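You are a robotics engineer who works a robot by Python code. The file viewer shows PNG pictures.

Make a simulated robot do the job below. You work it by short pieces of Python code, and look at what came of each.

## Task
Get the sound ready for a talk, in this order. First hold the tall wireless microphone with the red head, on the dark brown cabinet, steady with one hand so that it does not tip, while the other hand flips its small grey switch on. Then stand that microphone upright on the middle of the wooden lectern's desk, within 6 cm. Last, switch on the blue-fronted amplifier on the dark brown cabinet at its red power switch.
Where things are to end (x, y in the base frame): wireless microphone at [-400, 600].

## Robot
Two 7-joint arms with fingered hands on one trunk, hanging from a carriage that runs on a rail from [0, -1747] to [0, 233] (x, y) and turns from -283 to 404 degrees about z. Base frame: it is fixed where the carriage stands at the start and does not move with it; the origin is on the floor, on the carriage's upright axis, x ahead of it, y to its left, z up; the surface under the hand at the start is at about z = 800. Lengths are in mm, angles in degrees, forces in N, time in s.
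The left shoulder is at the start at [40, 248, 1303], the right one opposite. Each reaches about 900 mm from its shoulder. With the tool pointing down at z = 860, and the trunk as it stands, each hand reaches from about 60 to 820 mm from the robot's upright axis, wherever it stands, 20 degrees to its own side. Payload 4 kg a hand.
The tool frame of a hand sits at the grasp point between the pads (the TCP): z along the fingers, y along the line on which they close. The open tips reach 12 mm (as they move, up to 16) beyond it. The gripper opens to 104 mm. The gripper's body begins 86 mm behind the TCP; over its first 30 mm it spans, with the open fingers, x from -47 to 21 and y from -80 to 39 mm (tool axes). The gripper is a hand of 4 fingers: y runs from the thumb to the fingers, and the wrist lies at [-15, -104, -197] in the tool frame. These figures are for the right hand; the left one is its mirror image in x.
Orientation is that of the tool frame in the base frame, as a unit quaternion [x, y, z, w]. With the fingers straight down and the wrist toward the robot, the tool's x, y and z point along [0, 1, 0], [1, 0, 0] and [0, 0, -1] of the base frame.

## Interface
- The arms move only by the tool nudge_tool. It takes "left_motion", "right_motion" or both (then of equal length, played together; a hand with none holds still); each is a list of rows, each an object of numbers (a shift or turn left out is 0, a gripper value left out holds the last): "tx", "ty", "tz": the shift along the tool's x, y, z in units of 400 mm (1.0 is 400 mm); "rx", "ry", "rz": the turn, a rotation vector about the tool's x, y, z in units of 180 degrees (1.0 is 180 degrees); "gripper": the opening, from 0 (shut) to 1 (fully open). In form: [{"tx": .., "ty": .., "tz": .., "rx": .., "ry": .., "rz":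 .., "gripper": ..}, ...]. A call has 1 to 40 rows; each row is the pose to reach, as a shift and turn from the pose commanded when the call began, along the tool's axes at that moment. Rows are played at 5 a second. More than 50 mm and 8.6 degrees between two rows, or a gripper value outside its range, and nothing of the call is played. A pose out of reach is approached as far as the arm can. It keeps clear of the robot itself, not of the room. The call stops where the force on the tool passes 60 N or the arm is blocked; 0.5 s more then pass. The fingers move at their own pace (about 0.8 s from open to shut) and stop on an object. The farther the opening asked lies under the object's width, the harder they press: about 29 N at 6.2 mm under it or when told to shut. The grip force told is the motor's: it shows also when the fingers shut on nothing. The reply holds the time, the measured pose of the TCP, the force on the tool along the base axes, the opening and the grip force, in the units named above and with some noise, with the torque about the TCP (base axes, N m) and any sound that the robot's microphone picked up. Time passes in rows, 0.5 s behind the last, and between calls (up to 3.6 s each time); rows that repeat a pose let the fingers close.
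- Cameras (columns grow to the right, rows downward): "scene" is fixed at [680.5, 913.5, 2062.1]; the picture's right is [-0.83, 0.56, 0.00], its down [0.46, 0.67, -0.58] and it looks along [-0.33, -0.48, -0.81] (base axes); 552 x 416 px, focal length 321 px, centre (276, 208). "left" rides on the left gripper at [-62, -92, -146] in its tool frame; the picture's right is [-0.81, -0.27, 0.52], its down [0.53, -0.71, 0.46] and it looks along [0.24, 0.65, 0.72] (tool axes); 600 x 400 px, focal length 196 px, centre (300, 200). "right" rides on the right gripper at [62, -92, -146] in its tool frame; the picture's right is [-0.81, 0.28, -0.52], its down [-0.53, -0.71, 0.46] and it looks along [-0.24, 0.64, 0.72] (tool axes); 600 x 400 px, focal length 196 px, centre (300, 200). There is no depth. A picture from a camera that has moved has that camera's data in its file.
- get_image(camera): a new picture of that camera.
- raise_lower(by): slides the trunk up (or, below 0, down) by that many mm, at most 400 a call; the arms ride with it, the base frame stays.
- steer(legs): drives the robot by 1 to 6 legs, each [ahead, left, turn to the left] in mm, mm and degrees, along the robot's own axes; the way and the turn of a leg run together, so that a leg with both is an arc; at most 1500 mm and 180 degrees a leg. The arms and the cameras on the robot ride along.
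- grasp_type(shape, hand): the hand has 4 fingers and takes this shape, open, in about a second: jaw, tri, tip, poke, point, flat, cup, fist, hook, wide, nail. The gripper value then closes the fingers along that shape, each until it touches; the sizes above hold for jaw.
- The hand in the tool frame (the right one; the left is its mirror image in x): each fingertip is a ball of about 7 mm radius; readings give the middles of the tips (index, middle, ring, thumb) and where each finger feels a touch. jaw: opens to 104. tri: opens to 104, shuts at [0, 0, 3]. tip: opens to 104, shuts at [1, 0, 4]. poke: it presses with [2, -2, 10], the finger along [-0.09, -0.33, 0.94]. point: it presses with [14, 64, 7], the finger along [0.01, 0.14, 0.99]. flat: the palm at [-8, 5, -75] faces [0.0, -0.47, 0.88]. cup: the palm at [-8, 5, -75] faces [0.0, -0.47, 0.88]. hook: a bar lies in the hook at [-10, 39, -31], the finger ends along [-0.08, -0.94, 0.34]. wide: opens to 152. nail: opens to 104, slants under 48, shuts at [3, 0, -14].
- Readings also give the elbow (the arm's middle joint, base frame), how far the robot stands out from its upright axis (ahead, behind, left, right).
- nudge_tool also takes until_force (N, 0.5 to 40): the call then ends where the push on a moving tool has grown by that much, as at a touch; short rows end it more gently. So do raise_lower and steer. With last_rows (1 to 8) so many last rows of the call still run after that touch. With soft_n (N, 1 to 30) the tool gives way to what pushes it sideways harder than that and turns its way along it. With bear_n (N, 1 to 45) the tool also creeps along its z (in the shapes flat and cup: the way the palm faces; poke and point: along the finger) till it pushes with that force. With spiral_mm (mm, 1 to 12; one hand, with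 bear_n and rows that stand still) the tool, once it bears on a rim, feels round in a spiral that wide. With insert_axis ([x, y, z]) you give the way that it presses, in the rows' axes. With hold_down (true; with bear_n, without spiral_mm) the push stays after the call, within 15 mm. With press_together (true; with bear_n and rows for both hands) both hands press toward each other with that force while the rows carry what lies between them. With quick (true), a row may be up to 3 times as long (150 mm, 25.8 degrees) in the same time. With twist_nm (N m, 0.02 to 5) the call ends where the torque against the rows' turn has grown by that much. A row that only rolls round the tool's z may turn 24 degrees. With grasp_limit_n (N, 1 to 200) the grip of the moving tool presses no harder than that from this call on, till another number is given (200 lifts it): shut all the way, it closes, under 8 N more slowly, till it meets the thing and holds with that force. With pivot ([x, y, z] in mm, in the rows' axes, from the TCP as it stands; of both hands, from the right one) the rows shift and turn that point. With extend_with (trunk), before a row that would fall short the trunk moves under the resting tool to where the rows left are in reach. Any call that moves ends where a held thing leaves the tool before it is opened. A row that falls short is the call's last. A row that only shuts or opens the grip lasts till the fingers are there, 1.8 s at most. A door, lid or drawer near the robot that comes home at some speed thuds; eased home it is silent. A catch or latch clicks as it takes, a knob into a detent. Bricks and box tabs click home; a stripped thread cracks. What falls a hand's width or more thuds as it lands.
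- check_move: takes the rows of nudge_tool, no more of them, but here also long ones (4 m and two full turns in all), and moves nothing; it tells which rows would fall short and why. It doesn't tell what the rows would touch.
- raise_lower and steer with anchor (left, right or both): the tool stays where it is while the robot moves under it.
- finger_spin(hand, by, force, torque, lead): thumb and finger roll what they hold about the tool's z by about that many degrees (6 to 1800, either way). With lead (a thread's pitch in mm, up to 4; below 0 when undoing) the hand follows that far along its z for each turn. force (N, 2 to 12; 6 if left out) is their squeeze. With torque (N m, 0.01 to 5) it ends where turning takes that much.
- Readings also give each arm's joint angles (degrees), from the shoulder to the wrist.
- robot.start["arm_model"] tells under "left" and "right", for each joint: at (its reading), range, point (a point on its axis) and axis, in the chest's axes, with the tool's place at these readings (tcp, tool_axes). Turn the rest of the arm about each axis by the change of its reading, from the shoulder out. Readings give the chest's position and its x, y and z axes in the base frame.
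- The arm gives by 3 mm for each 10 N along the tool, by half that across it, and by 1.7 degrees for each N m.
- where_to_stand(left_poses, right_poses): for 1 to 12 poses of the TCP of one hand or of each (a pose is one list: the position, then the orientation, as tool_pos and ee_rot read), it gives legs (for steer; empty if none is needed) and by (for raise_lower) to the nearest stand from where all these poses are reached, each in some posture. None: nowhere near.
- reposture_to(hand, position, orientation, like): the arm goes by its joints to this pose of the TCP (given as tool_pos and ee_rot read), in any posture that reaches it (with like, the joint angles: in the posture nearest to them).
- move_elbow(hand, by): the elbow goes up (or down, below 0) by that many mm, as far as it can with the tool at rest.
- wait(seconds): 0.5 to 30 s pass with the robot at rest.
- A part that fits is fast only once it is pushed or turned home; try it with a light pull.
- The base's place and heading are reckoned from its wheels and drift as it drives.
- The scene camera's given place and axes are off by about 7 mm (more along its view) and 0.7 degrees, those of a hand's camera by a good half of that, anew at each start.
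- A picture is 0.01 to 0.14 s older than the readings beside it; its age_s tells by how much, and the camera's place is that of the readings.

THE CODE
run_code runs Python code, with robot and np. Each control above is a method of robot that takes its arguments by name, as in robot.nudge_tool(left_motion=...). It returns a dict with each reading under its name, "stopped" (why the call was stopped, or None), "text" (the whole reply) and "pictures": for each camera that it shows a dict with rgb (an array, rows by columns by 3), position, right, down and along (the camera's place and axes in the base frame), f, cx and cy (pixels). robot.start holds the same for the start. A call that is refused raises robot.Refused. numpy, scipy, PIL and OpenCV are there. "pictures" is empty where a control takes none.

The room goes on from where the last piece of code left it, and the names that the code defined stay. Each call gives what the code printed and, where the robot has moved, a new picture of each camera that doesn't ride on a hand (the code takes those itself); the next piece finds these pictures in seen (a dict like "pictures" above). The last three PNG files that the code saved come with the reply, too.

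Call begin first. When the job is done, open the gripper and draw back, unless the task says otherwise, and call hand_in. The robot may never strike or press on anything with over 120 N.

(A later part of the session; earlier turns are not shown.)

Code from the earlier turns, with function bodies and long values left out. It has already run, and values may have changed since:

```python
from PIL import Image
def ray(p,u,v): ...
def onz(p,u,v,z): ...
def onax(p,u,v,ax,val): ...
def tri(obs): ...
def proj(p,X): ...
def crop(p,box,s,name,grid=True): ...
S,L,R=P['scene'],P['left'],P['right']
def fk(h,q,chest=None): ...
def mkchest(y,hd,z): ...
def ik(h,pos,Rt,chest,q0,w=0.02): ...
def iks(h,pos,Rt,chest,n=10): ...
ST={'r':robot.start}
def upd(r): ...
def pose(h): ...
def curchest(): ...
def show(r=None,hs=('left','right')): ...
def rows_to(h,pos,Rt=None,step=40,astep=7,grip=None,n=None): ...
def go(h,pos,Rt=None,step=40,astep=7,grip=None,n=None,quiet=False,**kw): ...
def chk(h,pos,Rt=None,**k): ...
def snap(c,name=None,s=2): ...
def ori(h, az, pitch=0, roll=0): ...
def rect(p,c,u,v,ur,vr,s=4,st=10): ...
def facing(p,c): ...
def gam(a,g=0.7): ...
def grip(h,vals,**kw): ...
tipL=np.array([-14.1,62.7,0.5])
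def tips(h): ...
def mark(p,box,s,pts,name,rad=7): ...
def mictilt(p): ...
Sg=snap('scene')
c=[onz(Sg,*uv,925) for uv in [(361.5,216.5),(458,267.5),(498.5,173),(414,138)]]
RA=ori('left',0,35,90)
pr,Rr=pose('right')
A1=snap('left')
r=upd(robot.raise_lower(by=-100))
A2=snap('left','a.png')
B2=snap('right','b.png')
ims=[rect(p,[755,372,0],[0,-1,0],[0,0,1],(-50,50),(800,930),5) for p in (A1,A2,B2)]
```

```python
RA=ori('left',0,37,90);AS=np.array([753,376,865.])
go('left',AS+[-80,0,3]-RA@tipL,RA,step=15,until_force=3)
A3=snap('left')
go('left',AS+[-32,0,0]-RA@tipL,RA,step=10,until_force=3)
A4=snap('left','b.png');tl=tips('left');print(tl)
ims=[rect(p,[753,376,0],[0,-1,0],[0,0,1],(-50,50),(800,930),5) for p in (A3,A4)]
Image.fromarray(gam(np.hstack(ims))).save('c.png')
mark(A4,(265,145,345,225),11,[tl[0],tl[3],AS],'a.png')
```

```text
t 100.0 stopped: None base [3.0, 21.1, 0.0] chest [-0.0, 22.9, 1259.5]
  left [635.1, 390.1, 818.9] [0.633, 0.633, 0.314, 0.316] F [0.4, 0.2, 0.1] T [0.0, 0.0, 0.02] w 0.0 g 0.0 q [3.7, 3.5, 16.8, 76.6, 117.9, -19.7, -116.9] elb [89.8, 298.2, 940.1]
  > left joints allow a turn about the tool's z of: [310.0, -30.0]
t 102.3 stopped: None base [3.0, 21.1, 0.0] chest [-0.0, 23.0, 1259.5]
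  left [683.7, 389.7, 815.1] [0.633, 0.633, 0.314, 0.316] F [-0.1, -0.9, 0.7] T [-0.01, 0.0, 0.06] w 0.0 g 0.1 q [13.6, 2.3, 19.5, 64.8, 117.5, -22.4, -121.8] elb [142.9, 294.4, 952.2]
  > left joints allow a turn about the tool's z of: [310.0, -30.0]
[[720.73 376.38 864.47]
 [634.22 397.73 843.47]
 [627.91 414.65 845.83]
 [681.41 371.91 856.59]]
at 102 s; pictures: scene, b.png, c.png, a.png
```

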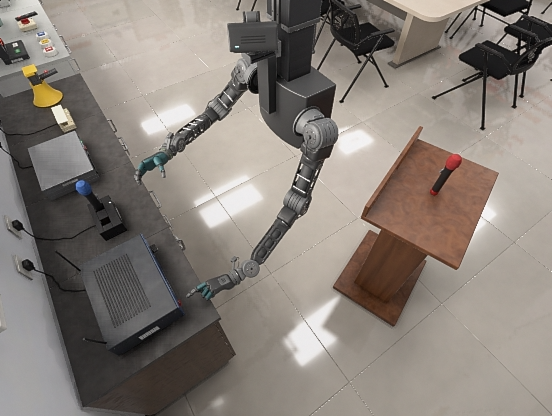

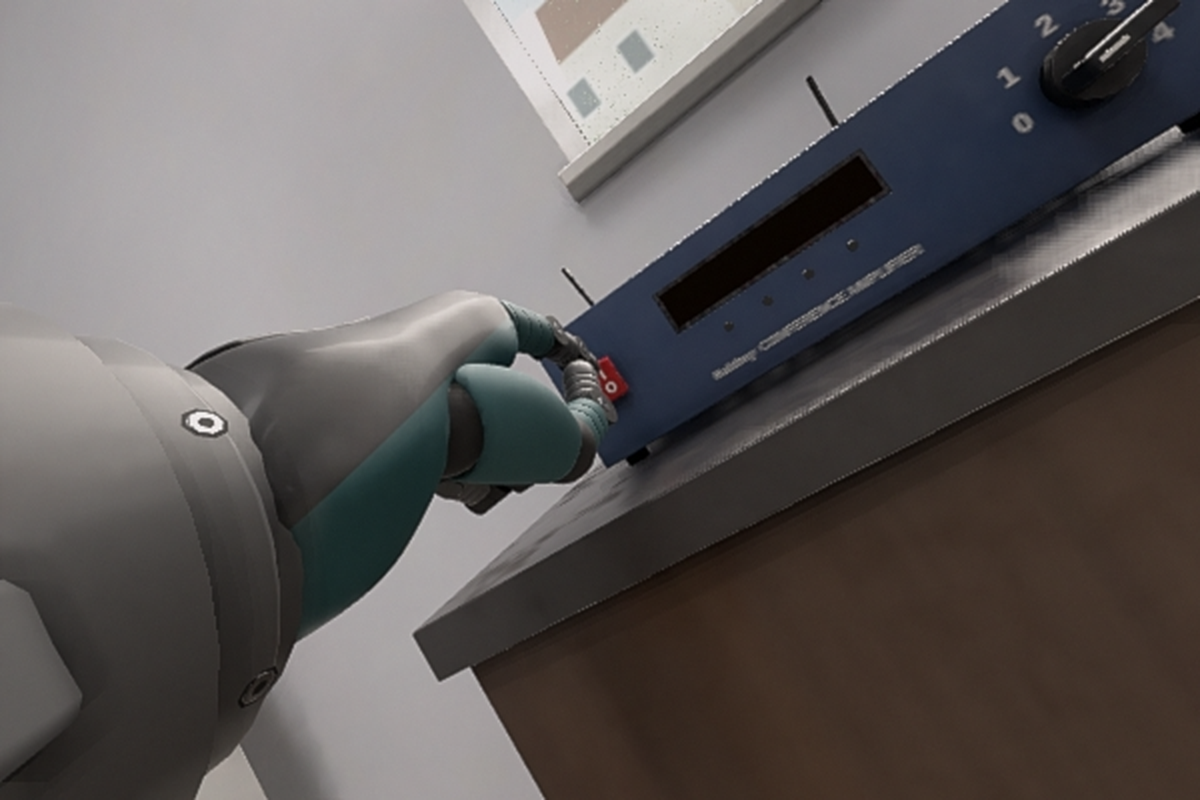

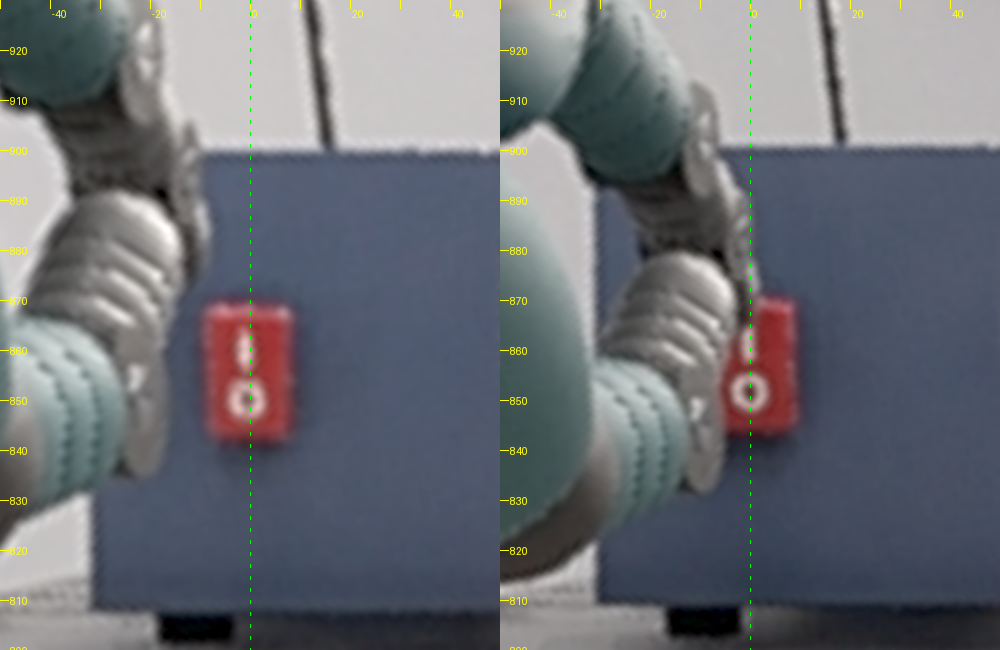

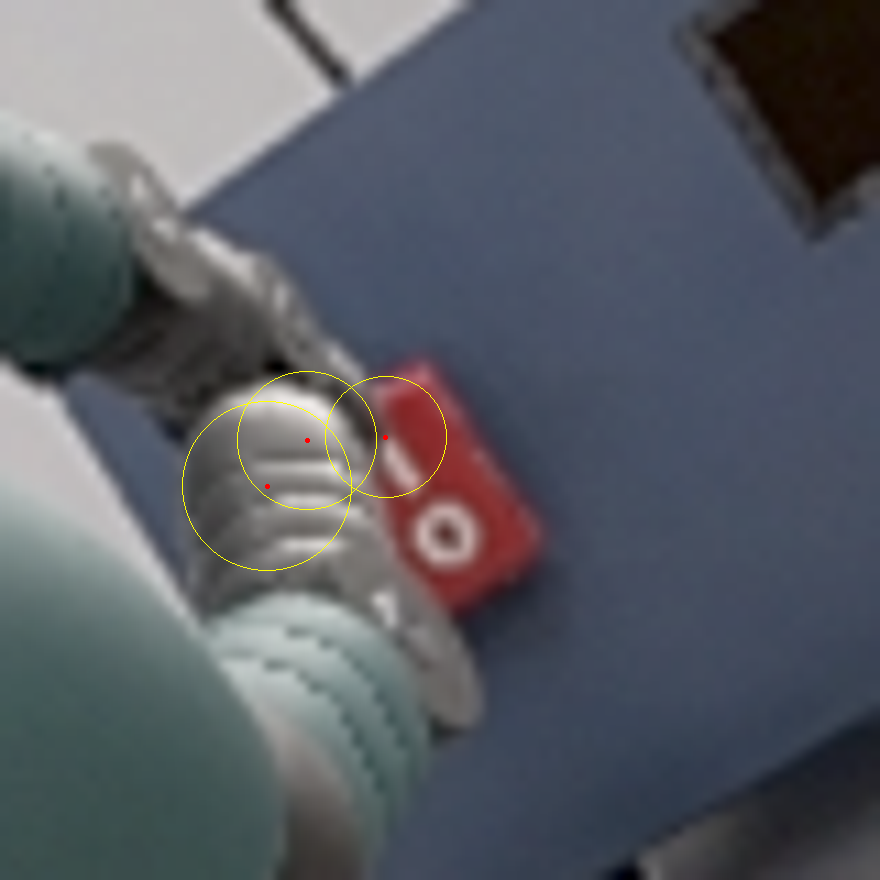

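```python
AS=np.array([753,376,864.5])
r=go('left',AS+[-20,0,0]-RA@tipL,RA,step=4,until_force=3)
if r['stopped'] is None:
    r=go('left',AS+[5,0,0]-RA@tipL,RA,step=1.0,until_force=6)
print(tips('left')[0])
A5=snap('left','a.png')
```

```text
t 103.3 stopped: None base [3.0, 21.1, 0.0] chest [-0.0, 22.8, 1259.5]
  left [695.6, 388.8, 813.9] [0.633, 0.632, 0.317, 0.314] F [0.2, -0.1, -0.2] T [-0.02, 0.01, -0.01] w 0.0 g 0.1 q [16.2, 1.7, 21.0, 61.4, 117.6, -23.4, -124.4] elb [159.2, 289.7, 958.1]
  > left joints allow a turn about the tool's z of: [310.0, -30.0]
t 108.8 stopped: stopped in row 25 (left hand): the force on the tool changed by as much as was asked; the commanded pose now lies on the row's line, as far along as the tool got base [3.0, 21.1, 0.0] chest [-0.5, 23.0, 1259.5]
  left [713.6, 390.4, 815.5] [0.631, 0.63, 0.321, 0.317] F [-1.5, -0.2, 0.6] T [0.02, -0.14, -0.04] w 95.8 g 0.1 q [21.0, 1.3, 23.4, 55.3, 118.1, -25.7, -128.2] elb [182.1, 292.1, 969.2]
  > left_touch: [[-9.9, 69.6, 4.8], -, -, -]
  > left joints allow a turn about the tool's z of: [310.0, -30.0]
  > heard: click
  > stopped in row 25 (left hand): the force on the tool changed by as much as was asked; the commanded pose now lies on the row's line, as far along as the tool got
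[750.08 375.96 866.19]
at 109 s; pictures: scene, a.png
```

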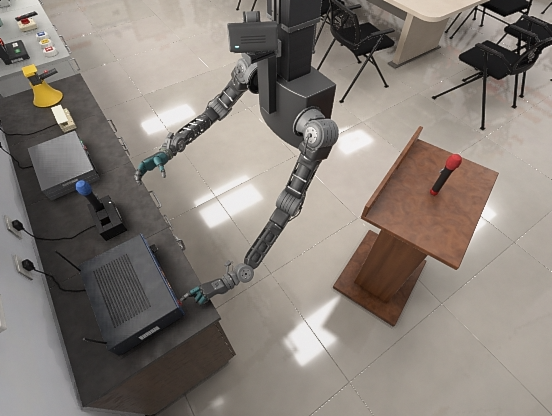

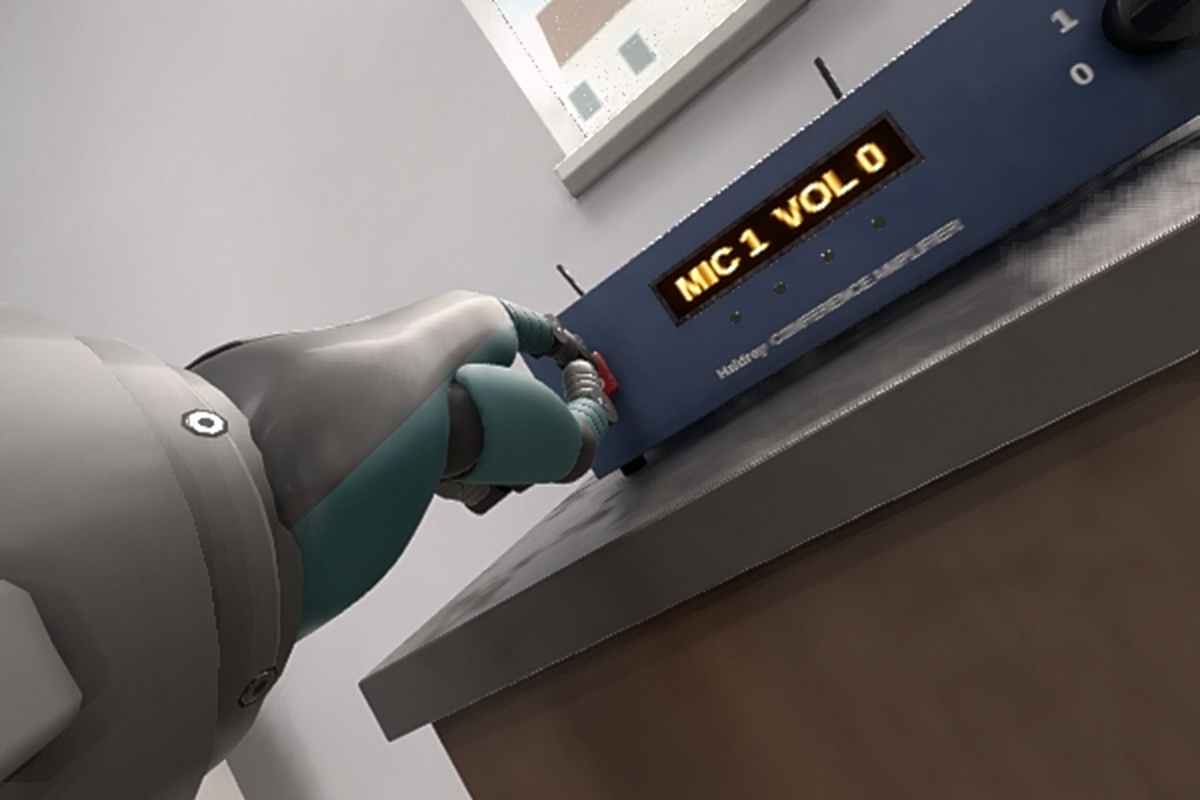

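```python
p,Rl=pose('left')
go('left',p+[-35,0,0],Rl,step=8)
go('left',p+[-130,0,70],Rl,step=20)
r=upd(robot.raise_lower(by=120))
r=upd(robot.grasp_type(shape='jaw',hand='left'))
r=upd(robot.nudge_tool(left_motion=[{'gripper':1.0}]*2,right_motion=[{'gripper':1.0}]*2))
r=upd(robot.wait(seconds=2));show(r)
A6=snap('left','a.png');S6=snap('scene')
Image.fromarray(np.hstack([S['rgb'],S6['rgb']])).resize((1656,624),Image.LANCZOS).save('b.png')
crop(S6,(400,140,490,215),10,'c.png')
print('mic foot',onz(S6,433.8,192.3,932))
```

```text
t 110.8 stopped: None base [3.0, 21.1, 0.0] chest [-0.2, 23.0, 1259.5]
  left [679.8, 391.7, 816.0] [0.633, 0.632, 0.317, 0.315] F [0.4, -0.4, 0.6] T [-0.05, -0.03, -0.02] w 0.0 g 0.0 q [13.1, 1.8, 20.5, 65.8, 115.6, -22.8, -120.8] elb [140.8, 292.9, 949.3]
  > left joints allow a turn about the tool's z of: [310.0, -30.0]
t 112.5 stopped: None base [3.0, 21.1, 0.0] chest [-0.2, 23.0, 1259.4]
  left [584.8, 389.9, 883.7] [0.631, 0.632, 0.321, 0.317] F [0.3, 0.3, 0.4] T [0.0, -0.02, -0.01] w 0.0 g 0.1 q [-10.1, 15.2, 8.0, 98.2, 112.8, -5.6, -96.7] elb [16.3, 362.0, 947.8]
  > left joints allow a turn about the tool's z of: [300.0, -70.0]
t 118.5 stopped: None base [3.0, 21.1, 0.0] chest [-0.3, 23.1, 1379.1]
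  left [584.5, 390.2, 1004.2] [0.631, 0.631, 0.321, 0.317] F [1.1, -0.2, -0.3] T [0.02, -0.01, 0.02] w 103.8 g 0.1 q [-10.1, 15.4, 8.0, 98.3, 112.7, -5.5, -96.5] elb [12.4, 361.3, 1066.5]
  right [625.5, -84.3, 1179.1] [0.582, 0.404, 0.587, -0.392] F [-0.2, -0.2, -0.2] T [0.05, 0.02, -0.02] w 101.5 g 0.0 q [15.7, 32.6, -26.2, 103.5, -136.2, 11.4, -98.0] elb [145.4, -388.0, 1115.7]
  > left_mean force: [0.28, 0.17, -0.14]
  > right_mean force: [0.04, 0.07, -0.07]
mic foot [-411.16  567.87  932.  ]
at 119 s; pictures: scene, a.png, b.png, c.png
```

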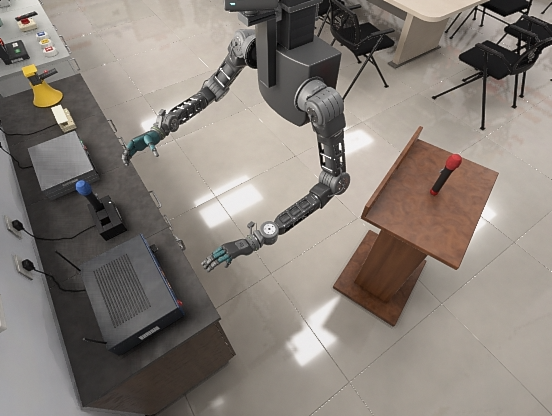

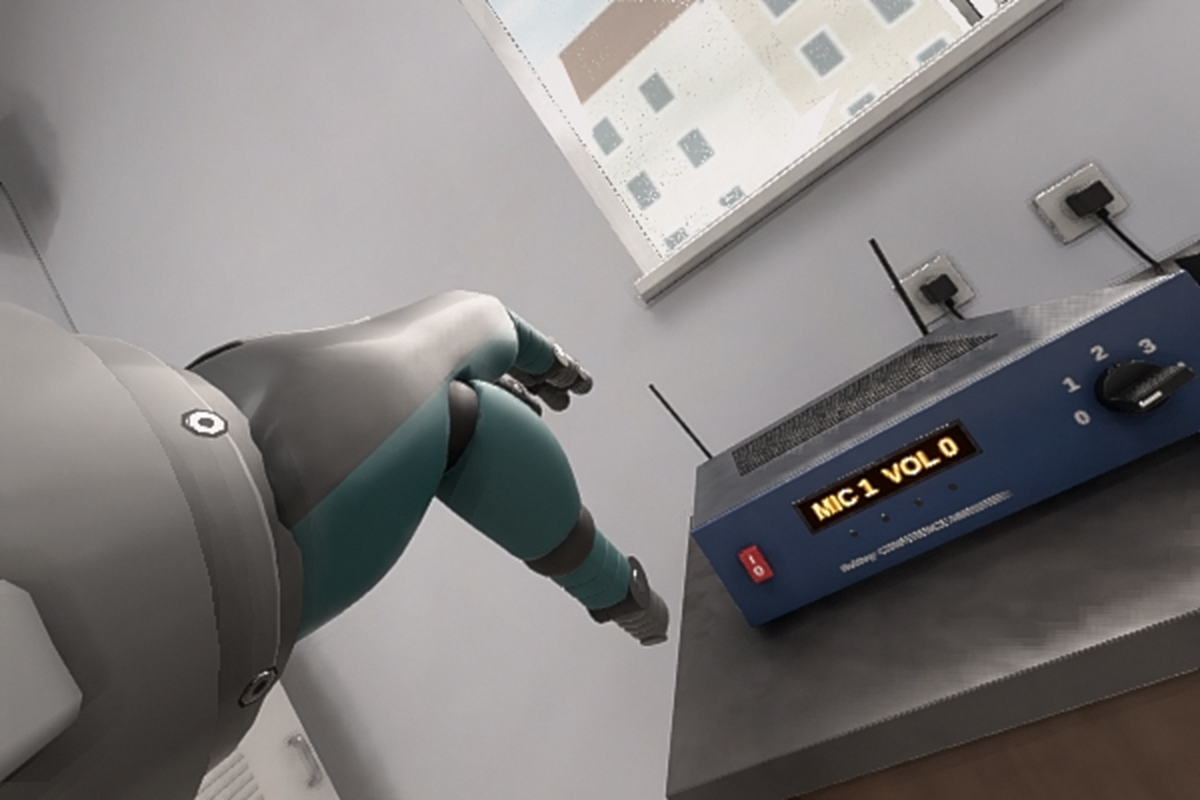

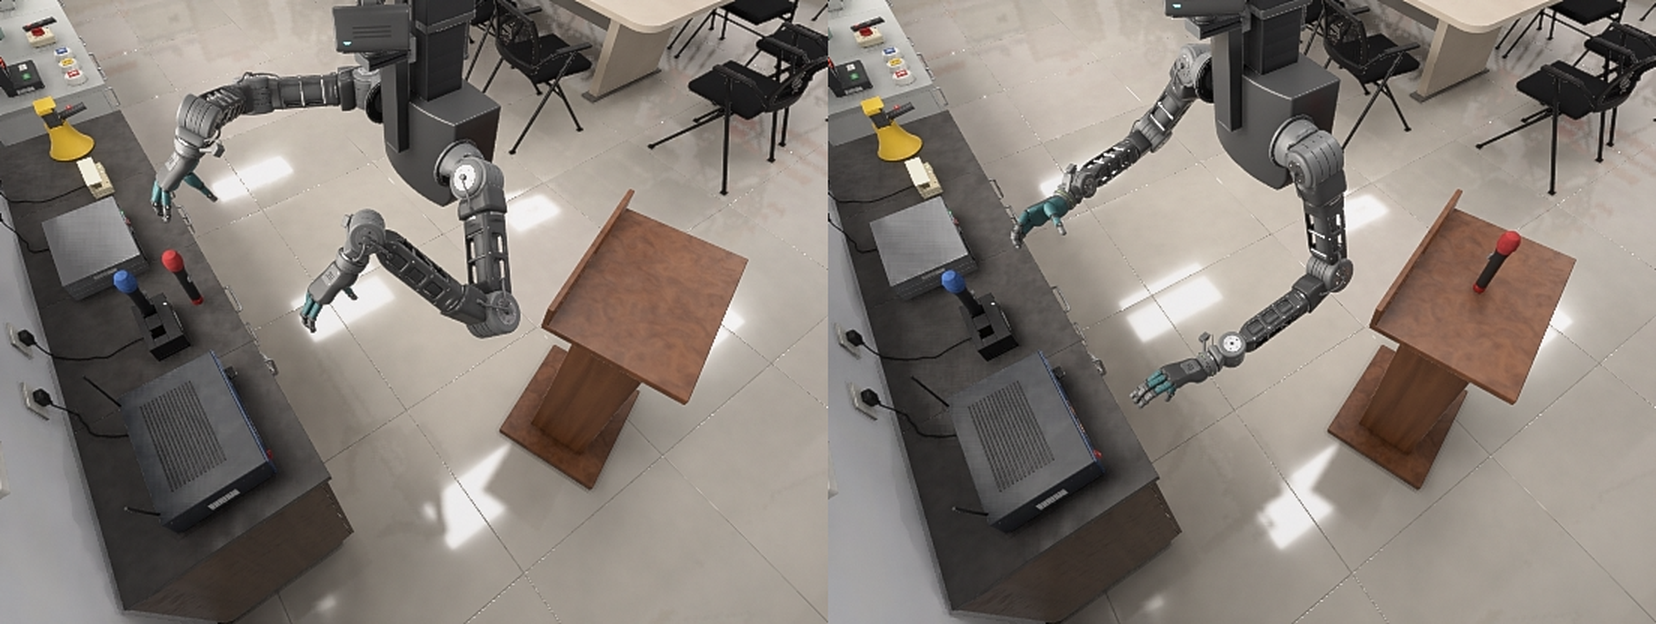

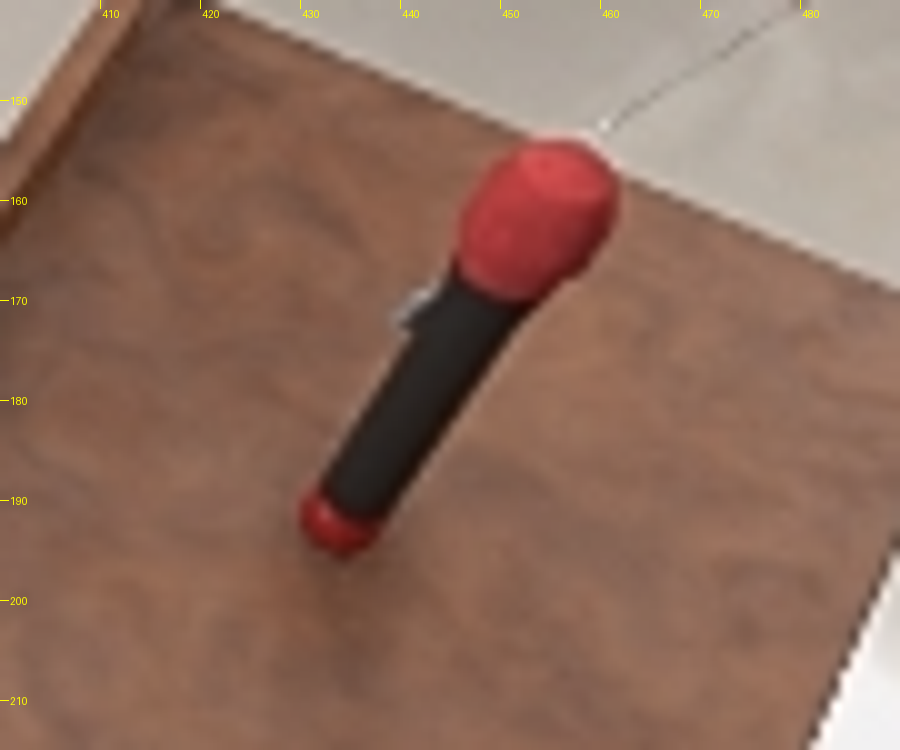

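Request:
hand_in()

```text
Handed in.
```

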